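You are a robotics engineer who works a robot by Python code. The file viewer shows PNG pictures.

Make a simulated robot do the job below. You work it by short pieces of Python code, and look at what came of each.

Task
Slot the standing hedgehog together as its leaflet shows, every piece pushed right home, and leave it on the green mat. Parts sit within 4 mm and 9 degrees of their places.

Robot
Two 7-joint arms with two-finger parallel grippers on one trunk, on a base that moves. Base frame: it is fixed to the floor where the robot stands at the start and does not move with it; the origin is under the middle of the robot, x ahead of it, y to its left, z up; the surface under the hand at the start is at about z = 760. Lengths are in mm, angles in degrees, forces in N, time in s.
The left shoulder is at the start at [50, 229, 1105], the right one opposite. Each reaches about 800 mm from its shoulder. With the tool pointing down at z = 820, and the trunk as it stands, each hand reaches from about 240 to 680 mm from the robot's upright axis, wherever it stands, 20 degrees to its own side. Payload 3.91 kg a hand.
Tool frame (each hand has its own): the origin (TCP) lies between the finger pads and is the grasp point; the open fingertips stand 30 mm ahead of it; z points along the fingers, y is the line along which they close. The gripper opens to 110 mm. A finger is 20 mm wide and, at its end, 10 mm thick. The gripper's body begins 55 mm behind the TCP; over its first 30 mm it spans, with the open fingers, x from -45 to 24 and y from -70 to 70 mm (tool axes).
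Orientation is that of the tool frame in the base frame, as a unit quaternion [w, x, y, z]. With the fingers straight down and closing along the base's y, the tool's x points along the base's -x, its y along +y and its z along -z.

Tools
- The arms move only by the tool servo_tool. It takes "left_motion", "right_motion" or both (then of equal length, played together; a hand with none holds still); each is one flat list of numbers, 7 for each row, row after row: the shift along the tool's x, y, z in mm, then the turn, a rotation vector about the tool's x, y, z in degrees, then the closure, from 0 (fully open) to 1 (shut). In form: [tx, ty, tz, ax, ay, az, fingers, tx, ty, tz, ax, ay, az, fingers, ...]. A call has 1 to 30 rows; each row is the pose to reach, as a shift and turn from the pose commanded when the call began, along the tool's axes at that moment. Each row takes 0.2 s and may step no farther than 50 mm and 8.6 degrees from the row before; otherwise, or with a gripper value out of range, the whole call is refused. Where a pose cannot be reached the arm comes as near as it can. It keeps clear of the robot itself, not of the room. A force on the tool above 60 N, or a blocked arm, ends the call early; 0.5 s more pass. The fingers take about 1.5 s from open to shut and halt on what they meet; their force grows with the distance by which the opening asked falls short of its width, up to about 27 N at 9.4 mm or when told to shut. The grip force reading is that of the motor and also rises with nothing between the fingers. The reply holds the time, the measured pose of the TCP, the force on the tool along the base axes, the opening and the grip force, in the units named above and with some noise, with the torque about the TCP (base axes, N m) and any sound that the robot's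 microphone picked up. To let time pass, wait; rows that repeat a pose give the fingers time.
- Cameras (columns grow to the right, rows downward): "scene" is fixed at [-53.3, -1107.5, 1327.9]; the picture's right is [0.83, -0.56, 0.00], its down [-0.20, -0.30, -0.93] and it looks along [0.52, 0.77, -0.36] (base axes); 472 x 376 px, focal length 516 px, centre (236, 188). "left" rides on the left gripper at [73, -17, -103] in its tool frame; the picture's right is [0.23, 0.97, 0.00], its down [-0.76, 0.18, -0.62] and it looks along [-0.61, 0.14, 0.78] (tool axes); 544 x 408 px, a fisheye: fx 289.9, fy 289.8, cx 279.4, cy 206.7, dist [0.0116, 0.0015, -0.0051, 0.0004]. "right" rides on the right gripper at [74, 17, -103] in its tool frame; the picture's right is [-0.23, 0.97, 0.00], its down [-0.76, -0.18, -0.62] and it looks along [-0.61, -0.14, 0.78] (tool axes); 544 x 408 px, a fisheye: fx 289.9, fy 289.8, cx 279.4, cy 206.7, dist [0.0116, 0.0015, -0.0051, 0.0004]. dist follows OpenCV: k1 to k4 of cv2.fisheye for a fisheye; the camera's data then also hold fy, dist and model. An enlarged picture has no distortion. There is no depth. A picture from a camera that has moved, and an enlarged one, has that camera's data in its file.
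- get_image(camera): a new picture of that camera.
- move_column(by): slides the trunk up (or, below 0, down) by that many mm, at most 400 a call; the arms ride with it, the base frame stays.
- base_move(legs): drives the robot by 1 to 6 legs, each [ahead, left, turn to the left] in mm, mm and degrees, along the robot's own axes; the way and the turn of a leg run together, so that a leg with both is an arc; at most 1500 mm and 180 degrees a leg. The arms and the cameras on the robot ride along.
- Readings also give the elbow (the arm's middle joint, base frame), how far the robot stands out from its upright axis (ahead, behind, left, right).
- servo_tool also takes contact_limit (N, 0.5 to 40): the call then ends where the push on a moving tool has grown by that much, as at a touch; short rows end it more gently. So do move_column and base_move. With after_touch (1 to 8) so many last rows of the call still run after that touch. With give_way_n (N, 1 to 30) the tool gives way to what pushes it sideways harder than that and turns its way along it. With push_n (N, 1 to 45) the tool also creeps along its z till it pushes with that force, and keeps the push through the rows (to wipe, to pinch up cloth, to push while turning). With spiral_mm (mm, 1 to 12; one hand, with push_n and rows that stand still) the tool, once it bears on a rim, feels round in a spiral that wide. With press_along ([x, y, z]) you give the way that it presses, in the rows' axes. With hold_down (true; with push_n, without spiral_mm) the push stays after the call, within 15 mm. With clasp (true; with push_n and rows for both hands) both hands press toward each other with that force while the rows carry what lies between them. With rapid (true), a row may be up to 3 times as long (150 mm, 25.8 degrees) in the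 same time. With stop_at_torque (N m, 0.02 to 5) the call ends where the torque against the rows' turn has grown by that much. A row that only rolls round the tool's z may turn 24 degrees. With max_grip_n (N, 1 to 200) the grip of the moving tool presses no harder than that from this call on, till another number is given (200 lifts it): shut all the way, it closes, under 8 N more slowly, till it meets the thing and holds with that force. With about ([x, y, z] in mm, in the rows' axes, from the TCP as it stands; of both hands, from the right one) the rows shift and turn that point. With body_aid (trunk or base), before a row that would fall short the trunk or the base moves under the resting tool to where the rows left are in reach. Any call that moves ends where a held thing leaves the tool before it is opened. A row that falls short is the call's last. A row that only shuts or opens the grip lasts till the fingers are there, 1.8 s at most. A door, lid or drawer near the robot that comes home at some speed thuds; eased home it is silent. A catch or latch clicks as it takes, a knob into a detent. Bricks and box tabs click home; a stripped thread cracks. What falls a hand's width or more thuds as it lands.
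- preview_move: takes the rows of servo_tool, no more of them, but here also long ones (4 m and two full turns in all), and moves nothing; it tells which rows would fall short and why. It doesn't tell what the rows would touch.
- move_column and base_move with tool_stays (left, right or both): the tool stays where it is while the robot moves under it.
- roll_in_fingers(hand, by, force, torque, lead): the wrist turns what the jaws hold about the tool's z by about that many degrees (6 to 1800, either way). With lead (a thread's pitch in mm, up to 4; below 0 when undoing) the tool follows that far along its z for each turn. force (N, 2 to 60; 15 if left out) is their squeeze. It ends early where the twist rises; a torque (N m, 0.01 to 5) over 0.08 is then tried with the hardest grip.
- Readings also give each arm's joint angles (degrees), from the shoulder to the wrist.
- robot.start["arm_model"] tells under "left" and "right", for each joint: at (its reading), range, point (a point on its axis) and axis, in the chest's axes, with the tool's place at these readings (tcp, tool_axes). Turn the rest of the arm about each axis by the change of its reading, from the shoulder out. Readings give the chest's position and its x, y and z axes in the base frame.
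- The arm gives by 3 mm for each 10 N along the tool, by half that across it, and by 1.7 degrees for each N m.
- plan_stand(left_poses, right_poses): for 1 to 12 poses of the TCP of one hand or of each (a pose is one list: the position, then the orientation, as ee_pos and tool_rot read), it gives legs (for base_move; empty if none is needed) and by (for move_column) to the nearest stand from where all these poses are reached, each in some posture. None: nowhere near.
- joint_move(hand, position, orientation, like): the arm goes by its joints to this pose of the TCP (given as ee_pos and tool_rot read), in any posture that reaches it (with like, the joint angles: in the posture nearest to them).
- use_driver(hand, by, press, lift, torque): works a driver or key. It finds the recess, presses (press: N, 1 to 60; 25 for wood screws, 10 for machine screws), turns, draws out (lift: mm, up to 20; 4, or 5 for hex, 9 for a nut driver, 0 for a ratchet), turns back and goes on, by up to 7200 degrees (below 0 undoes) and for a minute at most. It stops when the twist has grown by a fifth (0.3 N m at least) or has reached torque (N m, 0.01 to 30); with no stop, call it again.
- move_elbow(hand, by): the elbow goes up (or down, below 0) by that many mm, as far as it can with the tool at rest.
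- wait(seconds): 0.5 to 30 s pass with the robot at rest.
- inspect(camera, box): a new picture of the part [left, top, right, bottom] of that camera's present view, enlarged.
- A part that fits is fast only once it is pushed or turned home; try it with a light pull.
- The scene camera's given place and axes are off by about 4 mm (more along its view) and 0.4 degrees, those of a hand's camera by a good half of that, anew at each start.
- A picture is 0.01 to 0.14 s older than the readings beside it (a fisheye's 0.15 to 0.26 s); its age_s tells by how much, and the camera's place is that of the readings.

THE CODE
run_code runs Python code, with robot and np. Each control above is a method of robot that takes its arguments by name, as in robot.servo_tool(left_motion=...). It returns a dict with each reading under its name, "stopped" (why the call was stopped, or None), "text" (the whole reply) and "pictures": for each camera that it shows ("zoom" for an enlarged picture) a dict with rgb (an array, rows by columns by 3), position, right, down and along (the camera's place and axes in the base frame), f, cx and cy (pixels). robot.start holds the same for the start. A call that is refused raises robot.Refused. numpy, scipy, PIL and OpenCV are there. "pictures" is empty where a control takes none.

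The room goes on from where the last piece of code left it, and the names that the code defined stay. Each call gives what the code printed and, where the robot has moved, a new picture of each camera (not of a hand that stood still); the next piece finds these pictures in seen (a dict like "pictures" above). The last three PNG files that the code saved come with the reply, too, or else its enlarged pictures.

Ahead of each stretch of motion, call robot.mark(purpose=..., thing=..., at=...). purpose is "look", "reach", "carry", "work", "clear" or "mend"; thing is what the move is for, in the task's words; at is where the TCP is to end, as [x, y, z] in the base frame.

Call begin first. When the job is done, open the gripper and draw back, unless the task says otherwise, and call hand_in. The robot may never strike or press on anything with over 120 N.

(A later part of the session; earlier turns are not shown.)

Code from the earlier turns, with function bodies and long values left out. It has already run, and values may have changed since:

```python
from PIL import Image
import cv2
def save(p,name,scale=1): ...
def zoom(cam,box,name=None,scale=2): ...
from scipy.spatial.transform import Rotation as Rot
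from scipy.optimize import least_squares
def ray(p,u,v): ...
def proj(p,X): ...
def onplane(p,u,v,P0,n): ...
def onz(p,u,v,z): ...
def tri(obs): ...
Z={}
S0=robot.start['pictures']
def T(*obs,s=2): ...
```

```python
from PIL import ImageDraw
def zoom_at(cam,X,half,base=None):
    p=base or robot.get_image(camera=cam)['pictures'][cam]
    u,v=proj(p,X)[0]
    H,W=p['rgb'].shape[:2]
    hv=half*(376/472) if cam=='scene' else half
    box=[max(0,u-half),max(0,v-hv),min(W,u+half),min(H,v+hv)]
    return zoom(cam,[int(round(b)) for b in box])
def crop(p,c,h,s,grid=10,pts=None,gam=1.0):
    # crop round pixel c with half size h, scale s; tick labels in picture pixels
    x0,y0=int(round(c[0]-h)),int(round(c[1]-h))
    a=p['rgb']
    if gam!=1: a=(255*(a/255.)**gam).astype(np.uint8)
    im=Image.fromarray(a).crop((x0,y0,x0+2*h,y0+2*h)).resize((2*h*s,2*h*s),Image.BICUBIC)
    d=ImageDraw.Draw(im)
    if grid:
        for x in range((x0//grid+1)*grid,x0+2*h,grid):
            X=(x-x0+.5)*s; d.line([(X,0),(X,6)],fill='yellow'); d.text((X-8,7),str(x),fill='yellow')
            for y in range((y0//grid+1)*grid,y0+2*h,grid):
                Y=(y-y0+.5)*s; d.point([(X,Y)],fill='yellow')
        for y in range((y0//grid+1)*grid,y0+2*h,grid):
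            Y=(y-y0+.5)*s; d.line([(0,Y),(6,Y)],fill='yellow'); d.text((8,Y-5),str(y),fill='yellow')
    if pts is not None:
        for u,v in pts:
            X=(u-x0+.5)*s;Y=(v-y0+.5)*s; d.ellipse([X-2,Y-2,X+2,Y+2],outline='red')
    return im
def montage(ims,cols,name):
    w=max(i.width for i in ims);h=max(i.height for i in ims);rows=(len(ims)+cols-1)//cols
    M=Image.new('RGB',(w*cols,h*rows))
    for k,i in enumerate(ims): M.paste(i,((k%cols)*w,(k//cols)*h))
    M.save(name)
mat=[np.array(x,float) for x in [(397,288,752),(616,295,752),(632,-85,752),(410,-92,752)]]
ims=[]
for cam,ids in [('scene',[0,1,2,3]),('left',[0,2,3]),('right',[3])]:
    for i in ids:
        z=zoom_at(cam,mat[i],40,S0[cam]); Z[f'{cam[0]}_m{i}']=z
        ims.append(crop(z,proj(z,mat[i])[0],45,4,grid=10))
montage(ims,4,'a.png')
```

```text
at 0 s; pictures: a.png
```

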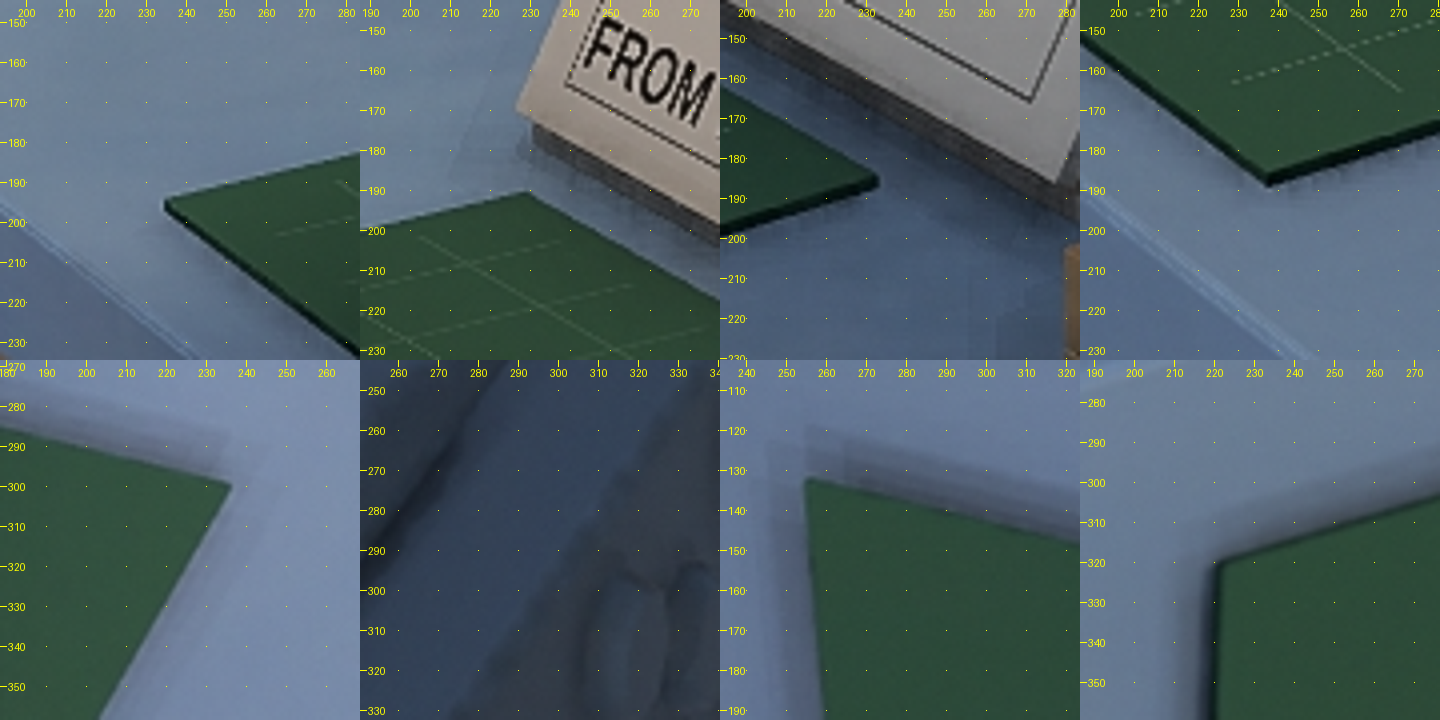

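```python
CAM={}  # picture key -> camera name
def camof(k): return CAM.get(k) or {'s':'scene','l':'left','r':'right'}[k[0]]
COR={c:np.zeros(6) for c in ('scene','left','right')}
def corr(p,c):
    R=np.stack([p['right'],p['down'],p['along']],1).astype(float)
    u,_,vt=np.linalg.svd(R);R=u@vt
    R2=R@Rot.from_rotvec(np.radians(c[3:])).as_matrix()
    q=dict(p);q['position']=np.array(p['position'])+R@c[:3];q['right'],q['down'],q['along']=R2.T
    return q
def P(k): return corr(Z[k],COR[camof(k)])
OBS={}  # name -> list of (key,u,v,sigma_mm)
def add(name,*obs,s=1,sig=0.4):
    for k,u,v in obs: OBS.setdefault(name,[]).append((k,(u+.5)/s-.5,(v+.5)/s-.5,sig))
add('m0',('s_m0',234.5,194.5),('l_m0',236.5,299.8),sig=.25)
add('m1',('s_m1',229.5,190.3),sig=.25)
add('m2',('s_m2',233,184.5),sig=.25)
add('m3',('s_m3',237.7,185.7),('l_m3',254.5,132),('r_m3',221.8,320.5),sig=.25)
for name,o in {
'w1a':[('s_r1',62,285),('l_rack',930,421),('r_rack',980,483)],
'w1b':[('s_r1',102,213),('l_rack',857,443),('r_rack',955,537)],
'w1c':[('s_r1',172,213),('l_rack',768,444),('r_rack',884,571)],
'w1d':[('s_r1',240,286),('l_rack',706,417),('r_rack',800,570)],
'w1e':[('s_r1',279,399),('l_rack',705,383),('r_rack',744,533)],
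'w1slot':[('s_r1',165,375),('l_rack',833,386),('r_rack',853,487)],
'w2c':[('s_r1',441,351),('l_rack',476,400),('r_rack',599,627)],
'w2slot':[('s_r1',430,520),('l_rack',565,344),('r_rack',589,543)],
'apple':[('s_r2',247,331),('l_rack',232,333),('r_rack',350,644)],
'br1c':[('s_r1',640,240),('l_rack',492,545)],
'br2c':[('s_r2',569,197),('l_rack',110,492)],
'bl2slot':[('s_r2',657,191),('l_rack',318,579)],
'b1':[('s_body',387,189),('l_rack',511,820)],
'b2':[('s_body',486,166),('l_rack',379,843)],
'b3':[('s_body',600,216),('l_rack',272,826)],
'b4':[('s_body',688,322),('l_rack',233,781)],
'b5':[('s_body',742,438),('l_rack',240,732)],
'b6':[('s_body',768,551),('l_rack',274,684)],
'tRa':[('s_tubeR',576,384),('r_tube',366,642)],
'tLa':[('s_tubeL',480,394),('l_tube',300,566)],
'rackA':[('l_rack',968,369),('r_rack',980,417)],
'rackB':[('s_r2',543,686),('r_rack',73,614)],
}.items(): add(name,*o,s=2,sig=.6)
PTS={}
def BA(extra=None,verbose=True):
    names=list(OBS)
    for n in names:
        if n not in PTS:
            PTS[n]=tri([(P(k),u,v) for k,u,v,_ in OBS[n]])[0] if len(OBS[n])>1 else onz(P(OBS[n][0][0]),*OBS[n][0][1:3],752)
    cams=['scene','left','right']
    pri={'scene':np.array([3,3,5,.3,.3,.3]),'left':np.array([1.5,1.5,2.5,.2,.2,.2]),'right':np.array([1.5,1.5,2.5,.2,.2,.2])}
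    keys=sorted({o[0] for n in names for o in OBS[n]})
    def f(x,det=False):
        C={c:x[6*i:6*i+6] for i,c in enumerate(cams)};X=dict(zip(names,x[18:].reshape(-1,3)))
        Q={k:corr(Z[k],C[camof(k)]) for k in keys};r=[];D=[]
        for n in names:
            for k,u,v,sg in OBS[n]:
                q=Q[k];dep=(X[n]-q['position'])@q['along']
                e=(proj(q,X[n])[0]-(u,v))*dep/q['f'];r+=list(e/sg);D.append((n,k,e))
        if det: return D
        for c in cams: r+=list(C[c]/pri[c])
        if extra: r+=list(extra(X))
        return np.array(r)
    x0=np.r_[np.concatenate([COR[c] for c in cams]),np.concatenate([PTS[n] for n in names])]
    s=least_squares(f,x0,loss='soft_l1',f_scale=2)
    for i,c in enumerate(cams): COR[c]=s.x[6*i:6*i+6]
    for n,X in zip(names,s.x[18:].reshape(-1,3)): PTS[n]=X
    if verbose:
        print(COR); D=f(s.x,True); print('rms',np.sqrt(np.mean([e@e for _,_,e in D])))
        print([(n,k,e) for n,k,e in D if np.linalg.norm(e)>.9])
def extra(X):
    m=[X[f'm{i}'] for i in range(4)]
    r=[(m[i][2]-m[0][2])/.05 for i in (1,2,3)]
    r+=list((m[0]+m[2]-m[1]-m[3])[:2]/.05)
    a=m[1]-m[0];b=m[3]-m[0]; r.append(a@b/np.linalg.norm(b)/.05)
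    r.append((X['rackA'][2]-X['rackB'][2])/.05); r.append((X['tRa'][2]-X['tLa'][2])/.3)
    return r
BA(extra)
for n in PTS: print(n,PTS[n])
print(np.linalg.norm(PTS['m0']-PTS['m1']),np.linalg.norm(PTS['m0']-PTS['m3']))
```

```text
{'scene': array([-0.59,  1.3 , -1.09,  0.28, -0.  ,  0.13]), 'left': array([-0.75, -0.06,  0.6 , -0.04,  0.08, -0.01]), 'right': array([ 0.77,  0.14, -1.38,  0.02,  0.29,  0.12])}
rms 0.47164591935800604
[('rackA', 'l_rack', array([-1.92,  0.13])), ('rackA', 'r_rack', array([1.97, 0.02]))]
m0 [393.09 283.58 759.73]
m1 [612.19 292.92 759.73]
m2 [628.29 -84.63 759.73]
m3 [409.19 -93.97 759.74]
w1a [ 630.77 -143.09  787.87]
w1b [ 631.26 -156.38  808.92]
w1c [ 632.52 -179.15  816.85]
w1d [ 632.99 -202.2   808.94]
w1e [ 633.78 -215.08  788.05]
w1slot [ 630.92 -179.03  779.52]
w2c [ 636.22 -263.87  816.8 ]
w2slot [ 634.56 -263.39  779.81]
apple [ 639.22 -343.46  802.2 ]
br1c [ 684.27 -267.01  829.89]
br2c [ 688.84 -376.38  829.95]
bl2slot [ 734.45 -354.85  809.96]
b1 [ 782.72 -270.22  865.31]
b2 [ 783.58 -300.19  880.61]
b3 [ 785.01 -334.19  878.97]
b4 [ 786.72 -360.78  862.35]
b5 [ 788.05 -377.9   840.58]
b6 [ 788.66 -387.49  816.66]
tRa [ 504.41 -390.2   783.45]
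tLa [537.68 353.19 783.49]
rackA [ 616.94 -137.05  774.18]
rackB [ 628.95 -437.75  774.18]
219.3040316239879 377.8931280145367
at 0 s; pictures: none, as the robot has not moved
```

```python
del OBS['rackA']; 
def extra(X):
    m=[X[f'm{i}'] for i in range(4)]
    r=[(m[i][2]-m[0][2])/.05 for i in (1,2,3)]
    r+=list((m[0]+m[2]-m[1]-m[3])[:2]/.05)
    a=m[1]-m[0];b=m[3]-m[0]; r.append(a@b/np.linalg.norm(b)/.05)
    r.append((X['tRa'][2]-X['tLa'][2])/.3)
    return r
BA(extra)
d=PTS['m0']-PTS['m3']; ey=d/np.linalg.norm(d); ez=np.array([0,0,1.]); ex=np.cross(ey,ez); print(np.degrees(np.arctan2(ex[1],ex[0])))
for n in PTS: print(n,np.array([PTS[n]@ex,PTS[n]@ey,PTS[n][2]]))
def rectify(ps,O,a,b,ar,br,s=6,gam=1.0,grid=10,lines=False):
    # picture of plane O + A*a + B*b ; A to the right, B upward
    A=np.arange(ar[0],ar[1],1/s);B=np.arange(br[1],br[0],-1/s)
    AA,BB=np.meshgrid(A,B);X=np.array(O)+AA.reshape(-1,1)*a+BB.reshape(-1,1)*b
    out=np.zeros(AA.shape+(3,),np.uint8)
    for p in (ps if isinstance(ps,list) else [ps])[::-1]:
        uv=proj(p,X).astype(np.float32);H,W=p['rgb'].shape[:2]
        u=uv[:,0].reshape(AA.shape);v=uv[:,1].reshape(AA.shape)
        im=cv2.remap(p['rgb'],u,v,cv2.INTER_CUBIC);m=(u>0)&(u<W-1)&(v>0)&(v<H-1);out[m]=im[m]
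    if gam!=1: out=(255*(out/255.)**gam).astype(np.uint8)
    im=Image.fromarray(out);d=ImageDraw.Draw(im)
    if grid:
        for x in np.arange(np.ceil(ar[0]/grid)*grid,ar[1],grid):
            Xp=(x-ar[0])*s;d.line([(Xp,0),(Xp,6)],fill='yellow');d.text((Xp-8,7),'%g'%x,fill='yellow')
            for y in np.arange(np.ceil(br[0]/grid)*grid,br[1],grid):
                Yp=(br[1]-y)*s;d.line([(Xp-1,Yp),(Xp+1,Yp)],fill='yellow');d.line([(Xp,Yp-1),(Xp,Yp+1)],fill='yellow')
        for y in np.arange(np.ceil(br[0]/grid)*grid,br[1],grid):
            Yp=(br[1]-y)*s;d.line([(0,Yp),(6,Yp)],fill='yellow');d.text((8,Yp-5),'%g'%y,fill='yellow')
    return im
Z['s_b2']=zoom('scene',[270,175,350,239]); Z['s_b3']=zoom('scene',[305,180,385,244]); Z['s_b4']=zoom('scene',[305,205,385,269])
x0=np.mean([PTS[f'b{i}']@ex for i in range(1,7)]);print(x0)
rectify([P('s_b3'),P('s_b4'),P('s_b2')],ex*x0,-ey,ez,(190,460),(750,915),s=5,gam=.7).save('a.png')
xw=np.mean([PTS[n]@ex for n in ['w1a','w1b','w1c','w1d','w1e','w1slot','w2c','w2slot']]);print(xw)
rectify([P('s_r1'),P('s_r2')],ex*xw,-ey,ez,(160,470),(755,825),s=5,gam=.8).save('b.png')
montage([rectify([P('s_r2'),P('s_r1'),P('s_b4')],ex*(xw+(x0-xw)*k/3),-ey,ez,(170,470),(755,850),s=5,gam=.6) for k in (1,2)],1,'c.png')
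```

```text
{'scene': array([-0.2 ,  1.22, -1.94,  0.27, -0.  ,  0.11]), 'left': array([-0.91, -0.24,  0.8 , -0.01,  0.03, -0.06]), 'right': array([ 1.08,  0.18, -1.79, -0.01,  0.13,  0.07])}
rms 0.27332985065299875
[]
2.4609410620535614
m0 [404.76 265.54 759.5 ]
m1 [624.17 265.54 759.5 ]
m2 [ 624.16 -112.2   759.5 ]
m3 [ 404.76 -112.2   759.5 ]
w1a [ 624.16 -170.82  787.61]
w1b [ 624.08 -184.08  808.69]
w1c [ 624.37 -206.89  816.65]
w1d [ 623.85 -229.95  808.76]
w1e [ 624.07 -242.91  787.87]
w1slot [ 622.76 -206.77  779.3 ]
w2c [ 624.44 -291.75  816.69]
w2slot [ 622.79 -291.26  779.67]
apple [ 624.02 -371.5   802.16]
br1c [ 672.32 -296.84  829.8 ]
br2c [ 672.19 -406.38  829.97]
bl2slot [ 718.7  -386.81  809.95]
b1 [ 770.62 -304.21  865.23]
b2 [ 770.19 -334.19  880.56]
b3 [ 770.16 -368.26  878.95]
b4 [ 770.72 -394.93  862.35]
b5 [ 771.31 -412.12  840.59]
b6 [ 771.49 -421.76  816.68]
tRa [ 487.07 -412.57  783.52]
tLa [551.92 328.42 783.54]
rackA [ 610.49 -163.42  774.18]
rackB [ 608.72 -465.63  775.65]
770.7492559686197
623.8156811903159
at 0 s; pictures: a.png, b.png, c.png
```

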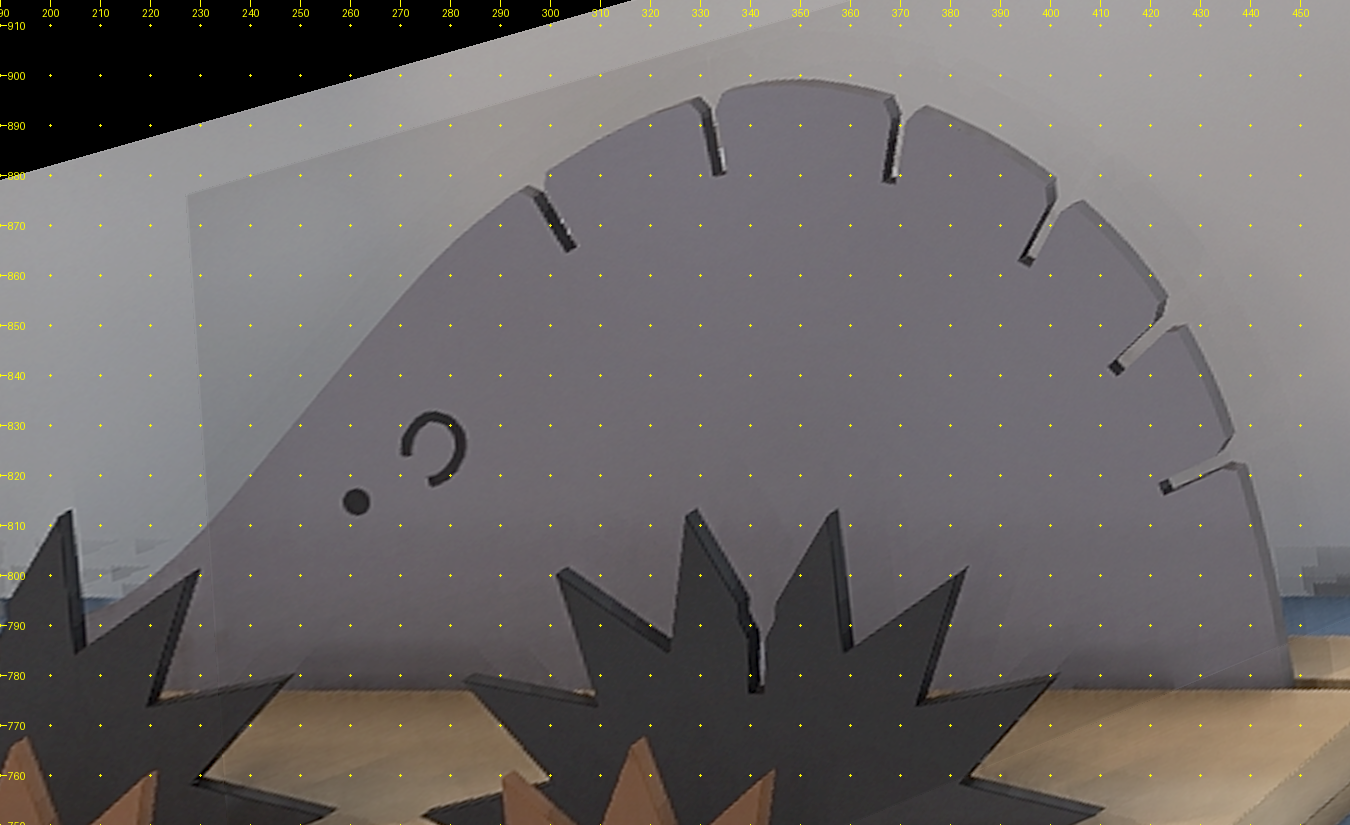

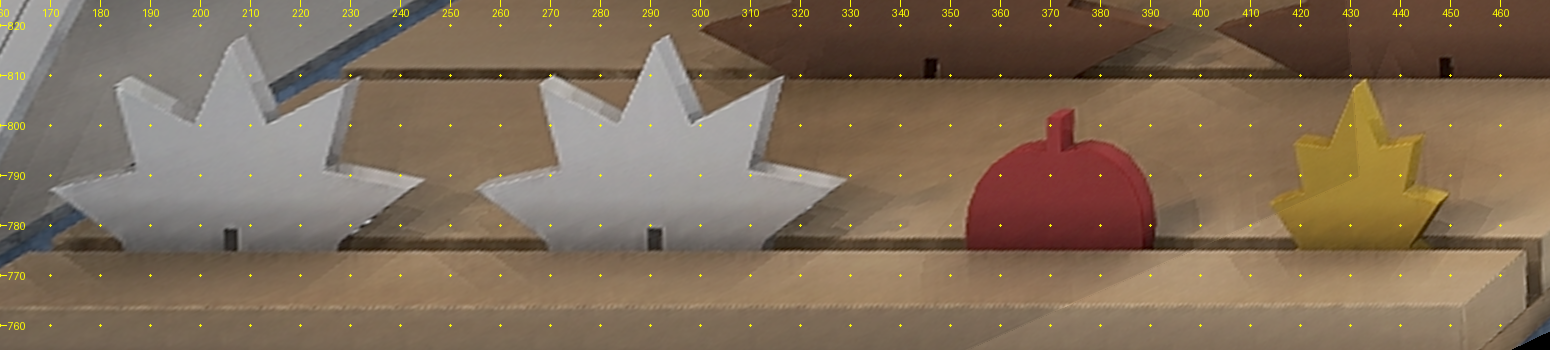

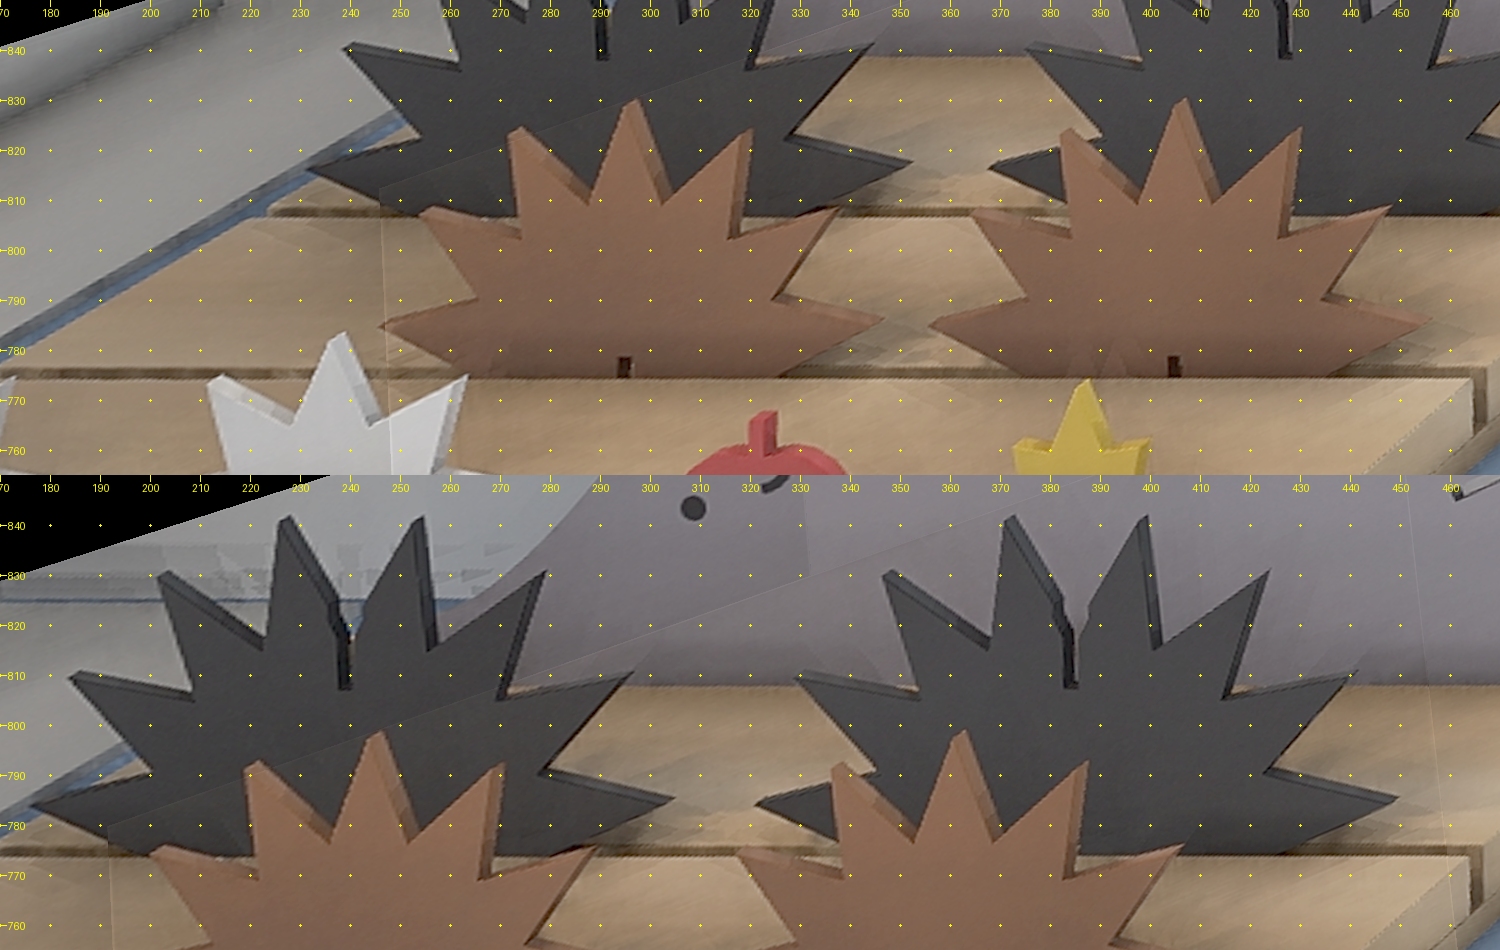

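```python
def tf(X): return np.array([X@ex,X@ey,X[2]])
def W(a,b,z): return ex*a+ey*b+ez*z
p=P('s_back')
print('table back corner',tf(onz(p,540/2,412/2,758)))
print('rack back corner',tf(onz(p,413/2,381/2,775.6)))
for u,v in [(374,397),(380,396),(249,452),(256,450),(132,504),(140,502),(8,558),(19,555)]: print('groove',tf(onz(p,u/2,v/2,775.6)))
rectify([P('s_back'),P('s_r2')],ey*-465.6,ex,ez,(600,900),(735,795),s=5,gam=.7).save('a.png')
# tubes seen from above, on the plane of their rims
Z['s_grip']=zoom('scene',[135,50,255,185])
ims=[]
for k,c in [('r_tube',(469,-405)),('s_tubeR',(469,-405)),('l_tube',(550,348)),('s_tubeL',(550,348))]:
    ims.append(rectify(P(k),ez*802,-ey,ex,(-c[1]-35,-c[1]+35),(c[0]-35,c[0]+35),s=7,gam=.7))
montage(ims,2,'b.png')
save(Z['s_grip'],'c.png',2)
```

```text
table back corner [ 833.15 -480.64  758.  ]
rack back corner [ 790.55 -466.    775.6 ]
groove [ 773.62 -465.56  775.6 ]
groove [ 775.49 -466.21  775.6 ]
groove [ 719.4  -465.63  775.6 ]
groove [ 721.87 -466.05  775.6 ]
groove [ 670.93 -465.89  775.6 ]
groove [ 673.52 -466.46  775.6 ]
groove [ 622.46 -465.75  775.6 ]
groove [ 625.97 -466.41  775.6 ]
at 0 s; pictures: a.png, b.png, c.png
```

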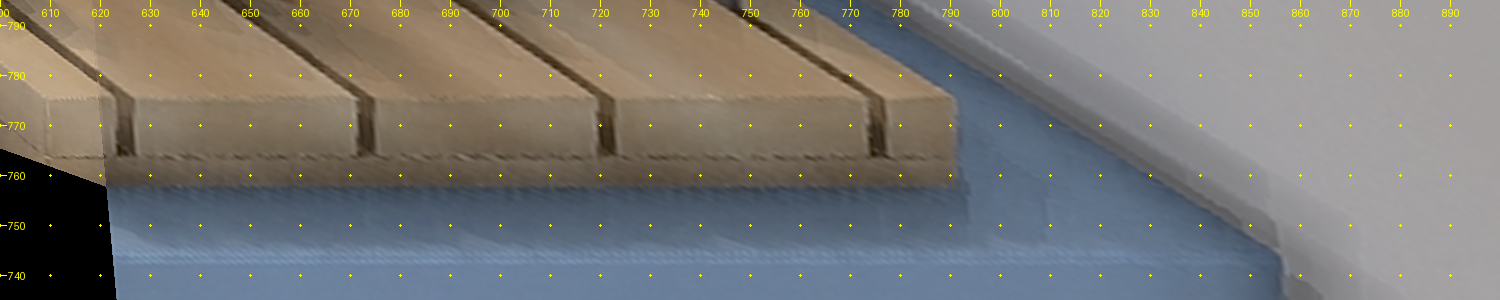

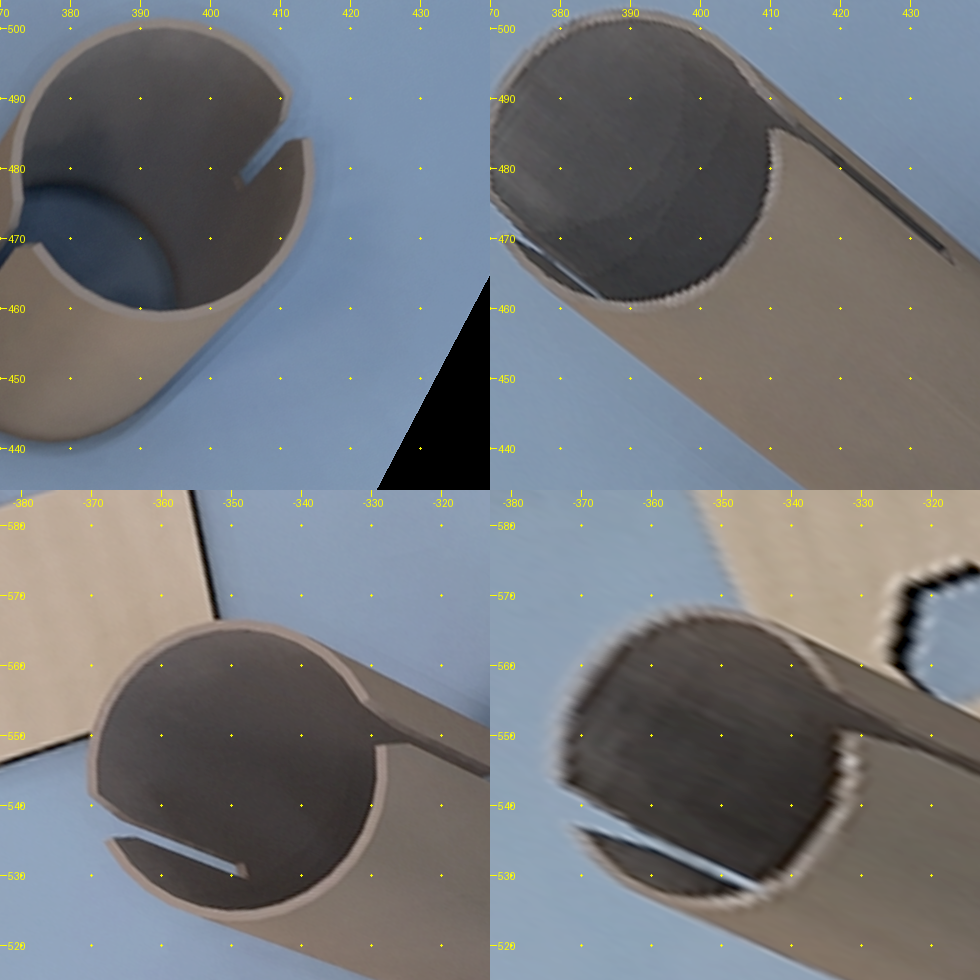

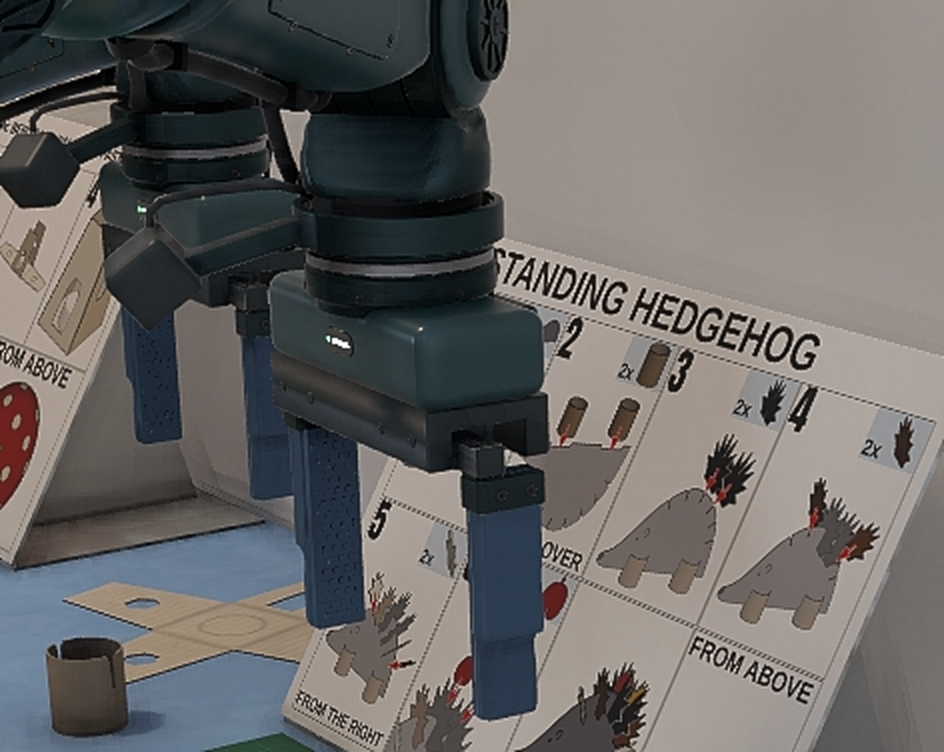

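```python
Z['s_sk']=zoom('scene',[165,300,245,364],'a.png')
Z['s_sk2']=zoom('scene',[70,205,150,269],'b.png')
r=robot.start
def toolR(q): return Rot.from_quat([q[1],q[2],q[3],q[0]]).as_matrix()
Rr=toolR(r['right_tool_rot']);pr=np.array(r['right_ee_pos'])
Z['s_g1']=zoom('scene',[145,65,225,129]);Z['s_g2']=zoom('scene',[145,120,225,184])
montage([rectify([P('s_g1'),P('s_g2')],pr+Rr[:,0]*16,-Rr[:,1],-Rr[:,2],(-90,90),(-40,150),s=4,gam=.6),
 rectify([P('s_g1'),P('s_g2')],pr-Rr[:,1]*65,-Rr[:,0],-Rr[:,2],(-60,60),(-40,150),s=4,gam=.6)],2,'c.png')
```

```text
at 0 s; pictures: a.png, b.png, c.png
```

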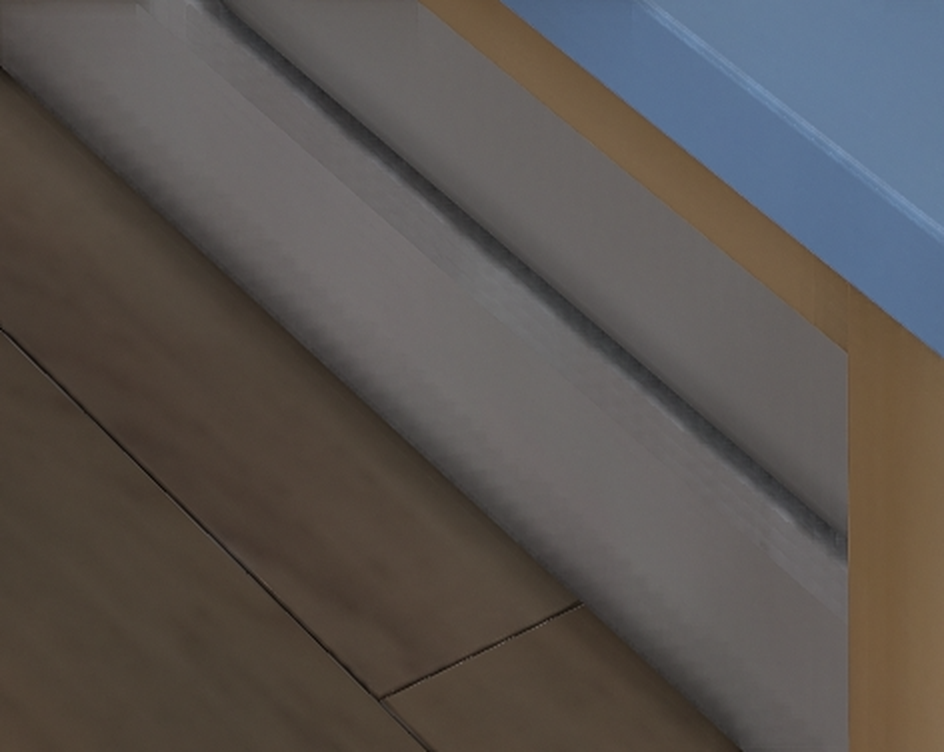

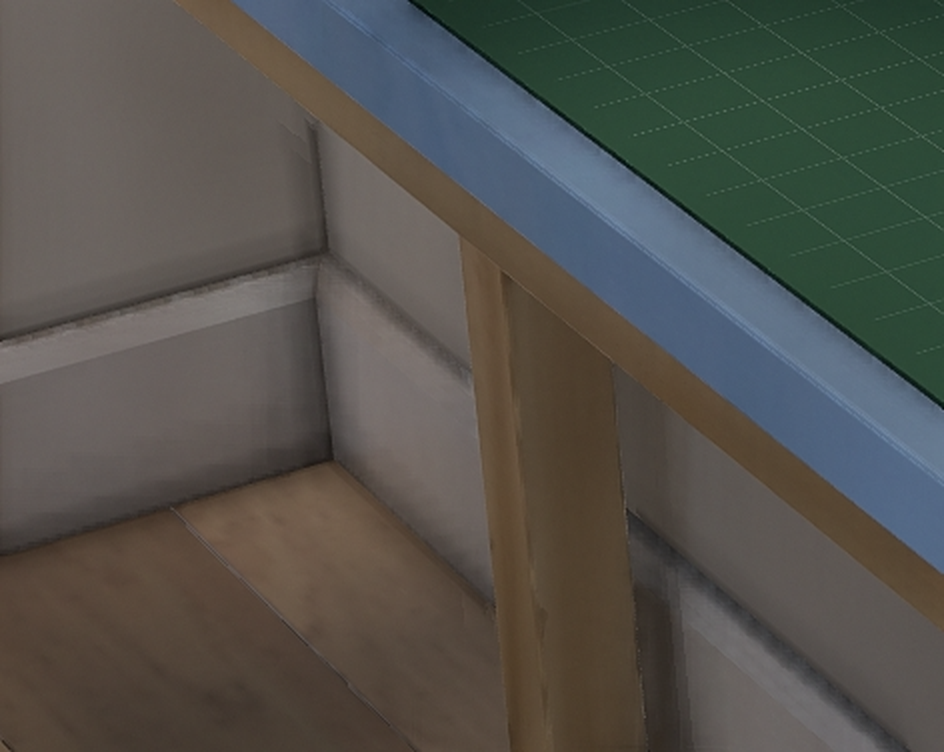

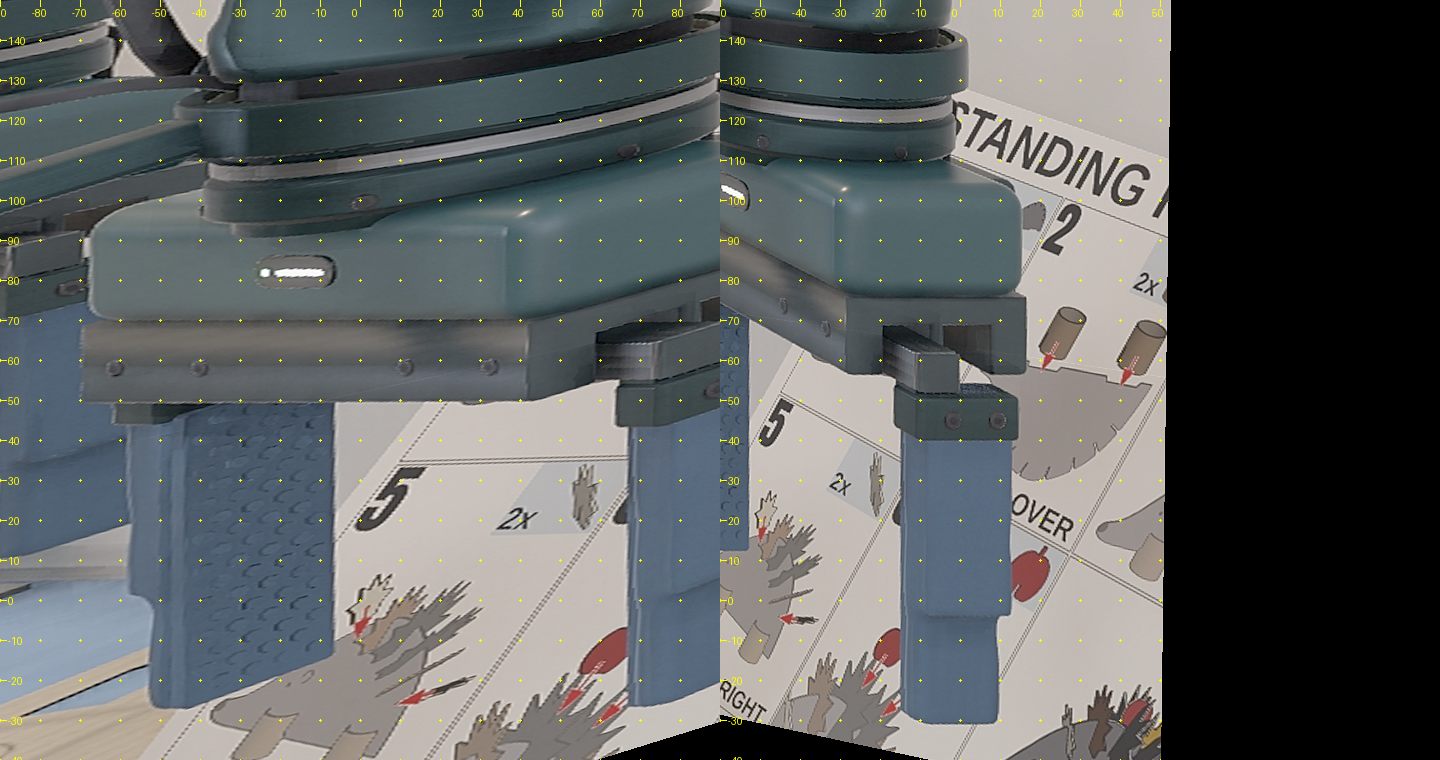

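```python
for k,u,v in [('s_sk',0,66),('s_sk',583,603),('s_sk',740,750),('s_sk2',333,459),('s_sk2',490,605)]: print(tf(onz(P(k),u/2,v/2,0)))
# leaflet plane
Z['s_l1']=zoom('scene',[195,100,275,164]);Z['s_l2']=zoom('scene',[215,105,295,169]);Z['s_l3']=zoom('scene',[190,155,270,219]);Z['s_l4']=zoom('scene',[155,145,235,209])
Z['l_l1']=zoom('left',[200,180,300,260]);Z['l_l2']=zoom('left',[275,170,375,250]);Z['l_l3']=zoom('left',[140,170,230,240])
montage([Image.fromarray(Z[k]['rgb']) for k in ['s_l1','s_l2','s_l3','s_l4']],2,'a.png')
montage([Image.fromarray(Z[k]['rgb']) for k in ['l_l1','l_l2','l_l3']],3,'b.png')
```

```text
[822.47 670.3    0.  ]
[822.78 277.65   0.  ]
[822.18 187.39   0.  ]
[ 822.63 1421.59    0.  ]
[ 822.19 1242.29    0.  ]
at 0 s; pictures: a.png, b.png
```

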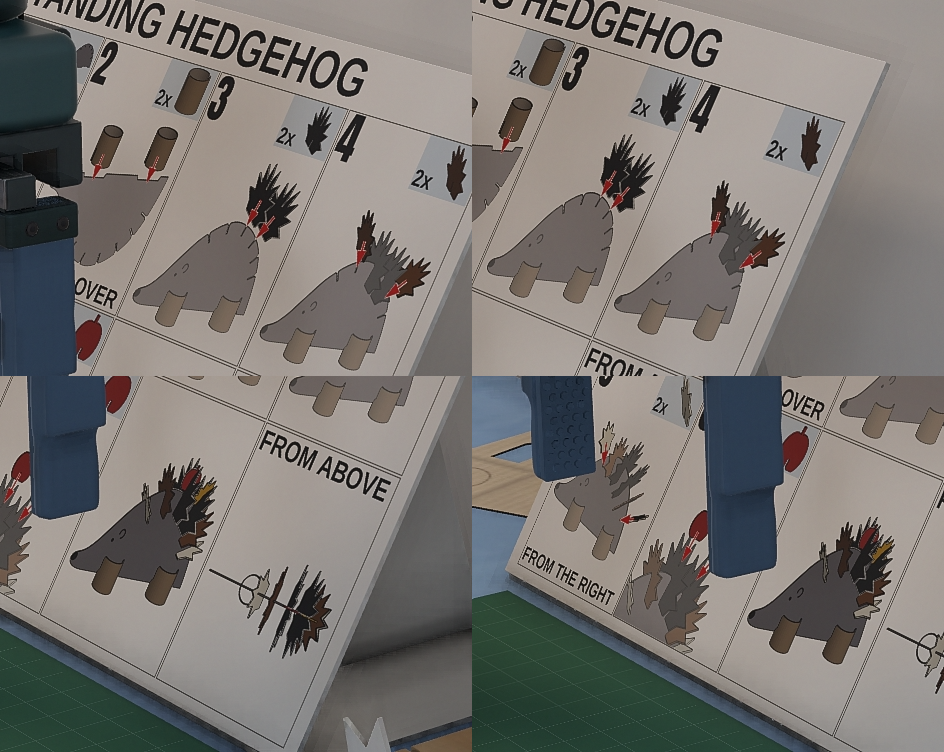

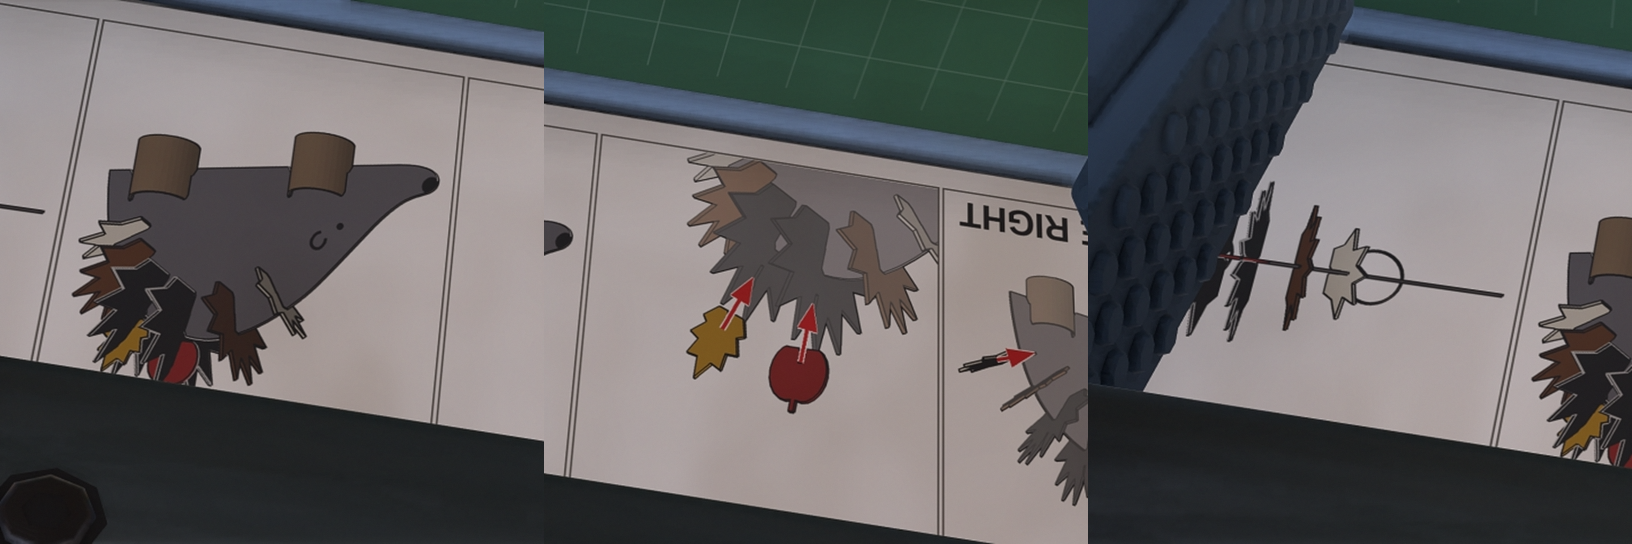

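```python
A1,e1=tri([(P('s_l3'),49*1+26,188),(P('l_l1'),430,185)]) 
A2,e2=tri([(P('s_l3'),158,301),(P('l_l1'),466,77)])
A3,e3=tri([(P('s_l3'),209,194),(P('l_l1'),44,212)])
print(tf(A1),e1,tf(A2),e2,tf(A3),e3)
A2,e2=tri([(P('s_l3'),158,301),(P('l_l1'),101,20)]); print(tf(A2),e2)
A4,e4=tri([(P('s_l3'),26,233),(P('l_l1'),466,77)]); print(tf(A4),e4)
# side edge of the leaflet
pl=P('s_l3')
B0=onz(pl,283,372,763);print(tf(B0))
b=tf(B0)[1]
for k,u,v in [('s_l2',410,60),('s_l2',291,370)]: print(tf(onplane(P(k),u,v,ey*b,ey)))
```

```text
[655.74  70.85 793.23] [0.73, 0.73] [694.49  82.24 708.67] [16.34, 16.34] [665.48 -27.92 817.51] [0.23, 0.23]
[638.01 -23.56 768.38] [0.82, 0.82]
[630.99  76.46 774.02] [1.63, 1.63]
[ 644.87 -113.01  763.  ]
[ 798.18 -113.01 1017.93]
[ 732.23 -113.01  885.2 ]
at 0 s; pictures: none, as the robot has not moved
```

```python
up=ex*np.sin(np.radians(30))+ez*np.cos(np.radians(30))
O=W(655.74,0,793.23)
rectify([P('s_l1'),P('s_l2')],O,-ey,up,(-195,30),(95,225),s=7,gam=.7).save('a.png')
rectify([P('s_l3'),P('s_l4')],O,-ey,up,(-300,120),(-40,110),s=4,gam=.7,grid=0).save('b.png')
```

```text
at 0 s; pictures: a.png, b.png
```

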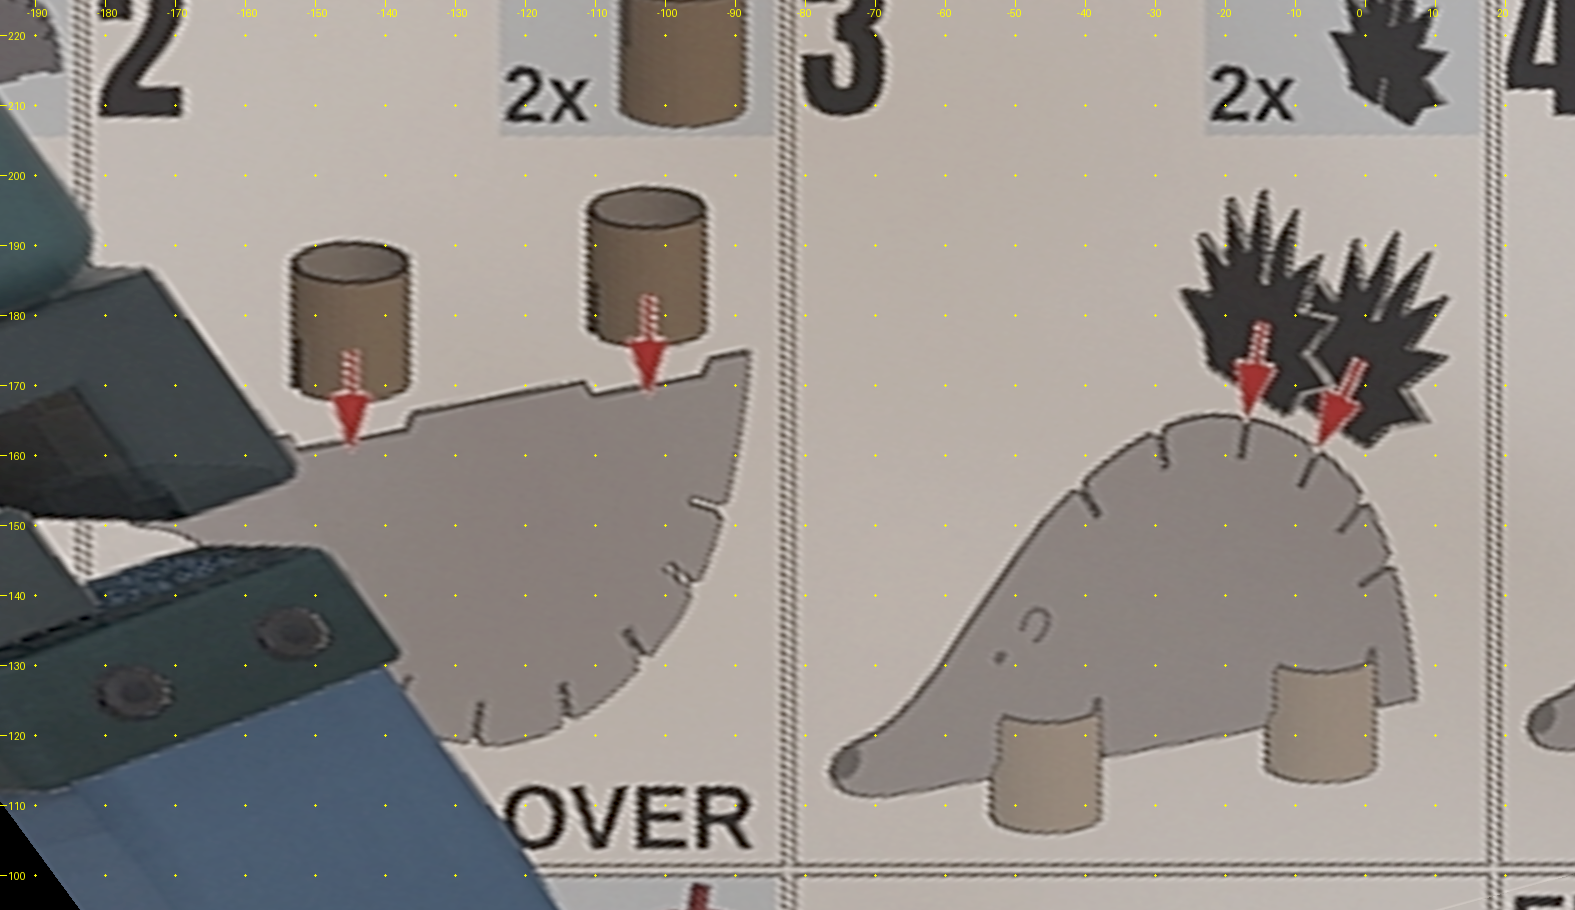

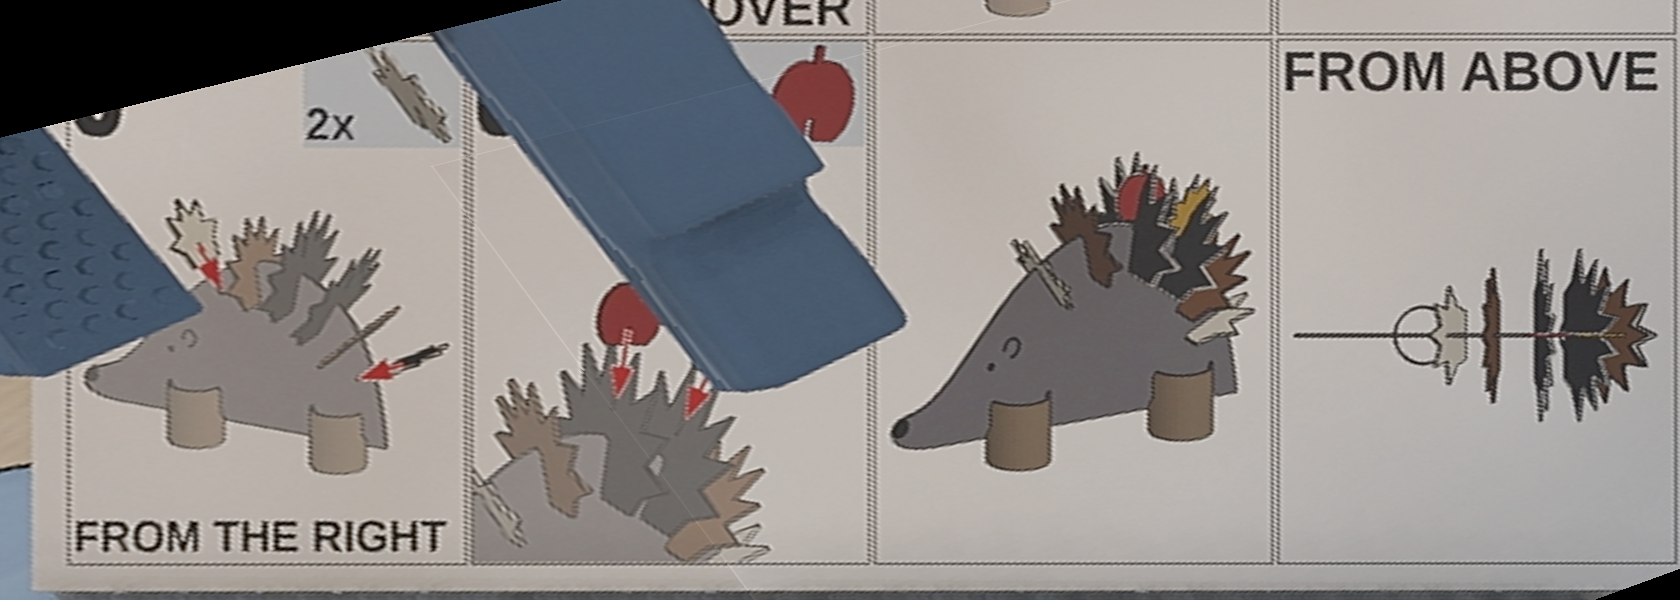

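```python
from scipy.spatial.transform import Slerp
ST={'r':robot.start}
def cur(h):
    r=ST['r']; return np.array(r[h+'_ee_pos'],float),toolR(r[h+'_tool_rot'])
def quat(R): q=Rot.from_matrix(R).as_quat(); return [float(q[3]),float(q[0]),float(q[1]),float(q[2])]
def frame(z,x):
    z=np.array(z,float);z/=np.linalg.norm(z);x=np.array(x,float);x-=z*(x@z);x/=np.linalg.norm(x);return np.stack([x,np.cross(z,x),z],1)
def hd(deg): return ex*np.cos(np.radians(deg))+ey*np.sin(np.radians(deg))
def down(deg): return frame(-ez,hd(deg))
def slotdir(t): return -ey*np.sin(np.radians(t))+ez*np.cos(np.radians(t))   # outward, t>0 toward the tail
def pl(p,R): return [float(v) for v in p]+quat(R)
Lp=[pl(W(545,349,803),down(-71)),pl(W(515,113,805),down(-90)),pl(W(515,160,812),frame(-slotdir(-72),ez))]
Rp=[pl(W(480,-392,803),down(111)),pl(W(515,-10,805),down(90)),pl(W(772,-345,885),down(90)),pl(W(721,-239,835),down(90)),pl(W(624,-440,812),down(90)),
    pl(W(515,114,925),frame(-slotdir(-30),-ex)),pl(W(515,-75,852),frame(-slotdir(68),-ex)),pl(W(515,-40,960),frame(-slotdir(28),ey))]
print(robot.plan_stand(left_poses=Lp,right_poses=Rp)['text'])
# tube rims: height and centre
def rimfit(ks,c0):
    pts=[]
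    return
ims=[]
for k,c in [('r_tube',(480,-392)),('s_tubeR',(480,-392)),('l_tube',(545,349)),('s_tubeL',(545,349))]:
    ims.append(rectify(P(k),ez*803.6,-ey,ex,(-c[1]-28,-c[1]+28),(c[0]-28,c[0]+28),s=9,gam=.7,grid=5))
montage(ims,2,'b.png')
```

```text
legs: [[225.0, 75.0, 0.0]]
by: 0.0
at 0 s; pictures: scene, b.png
```

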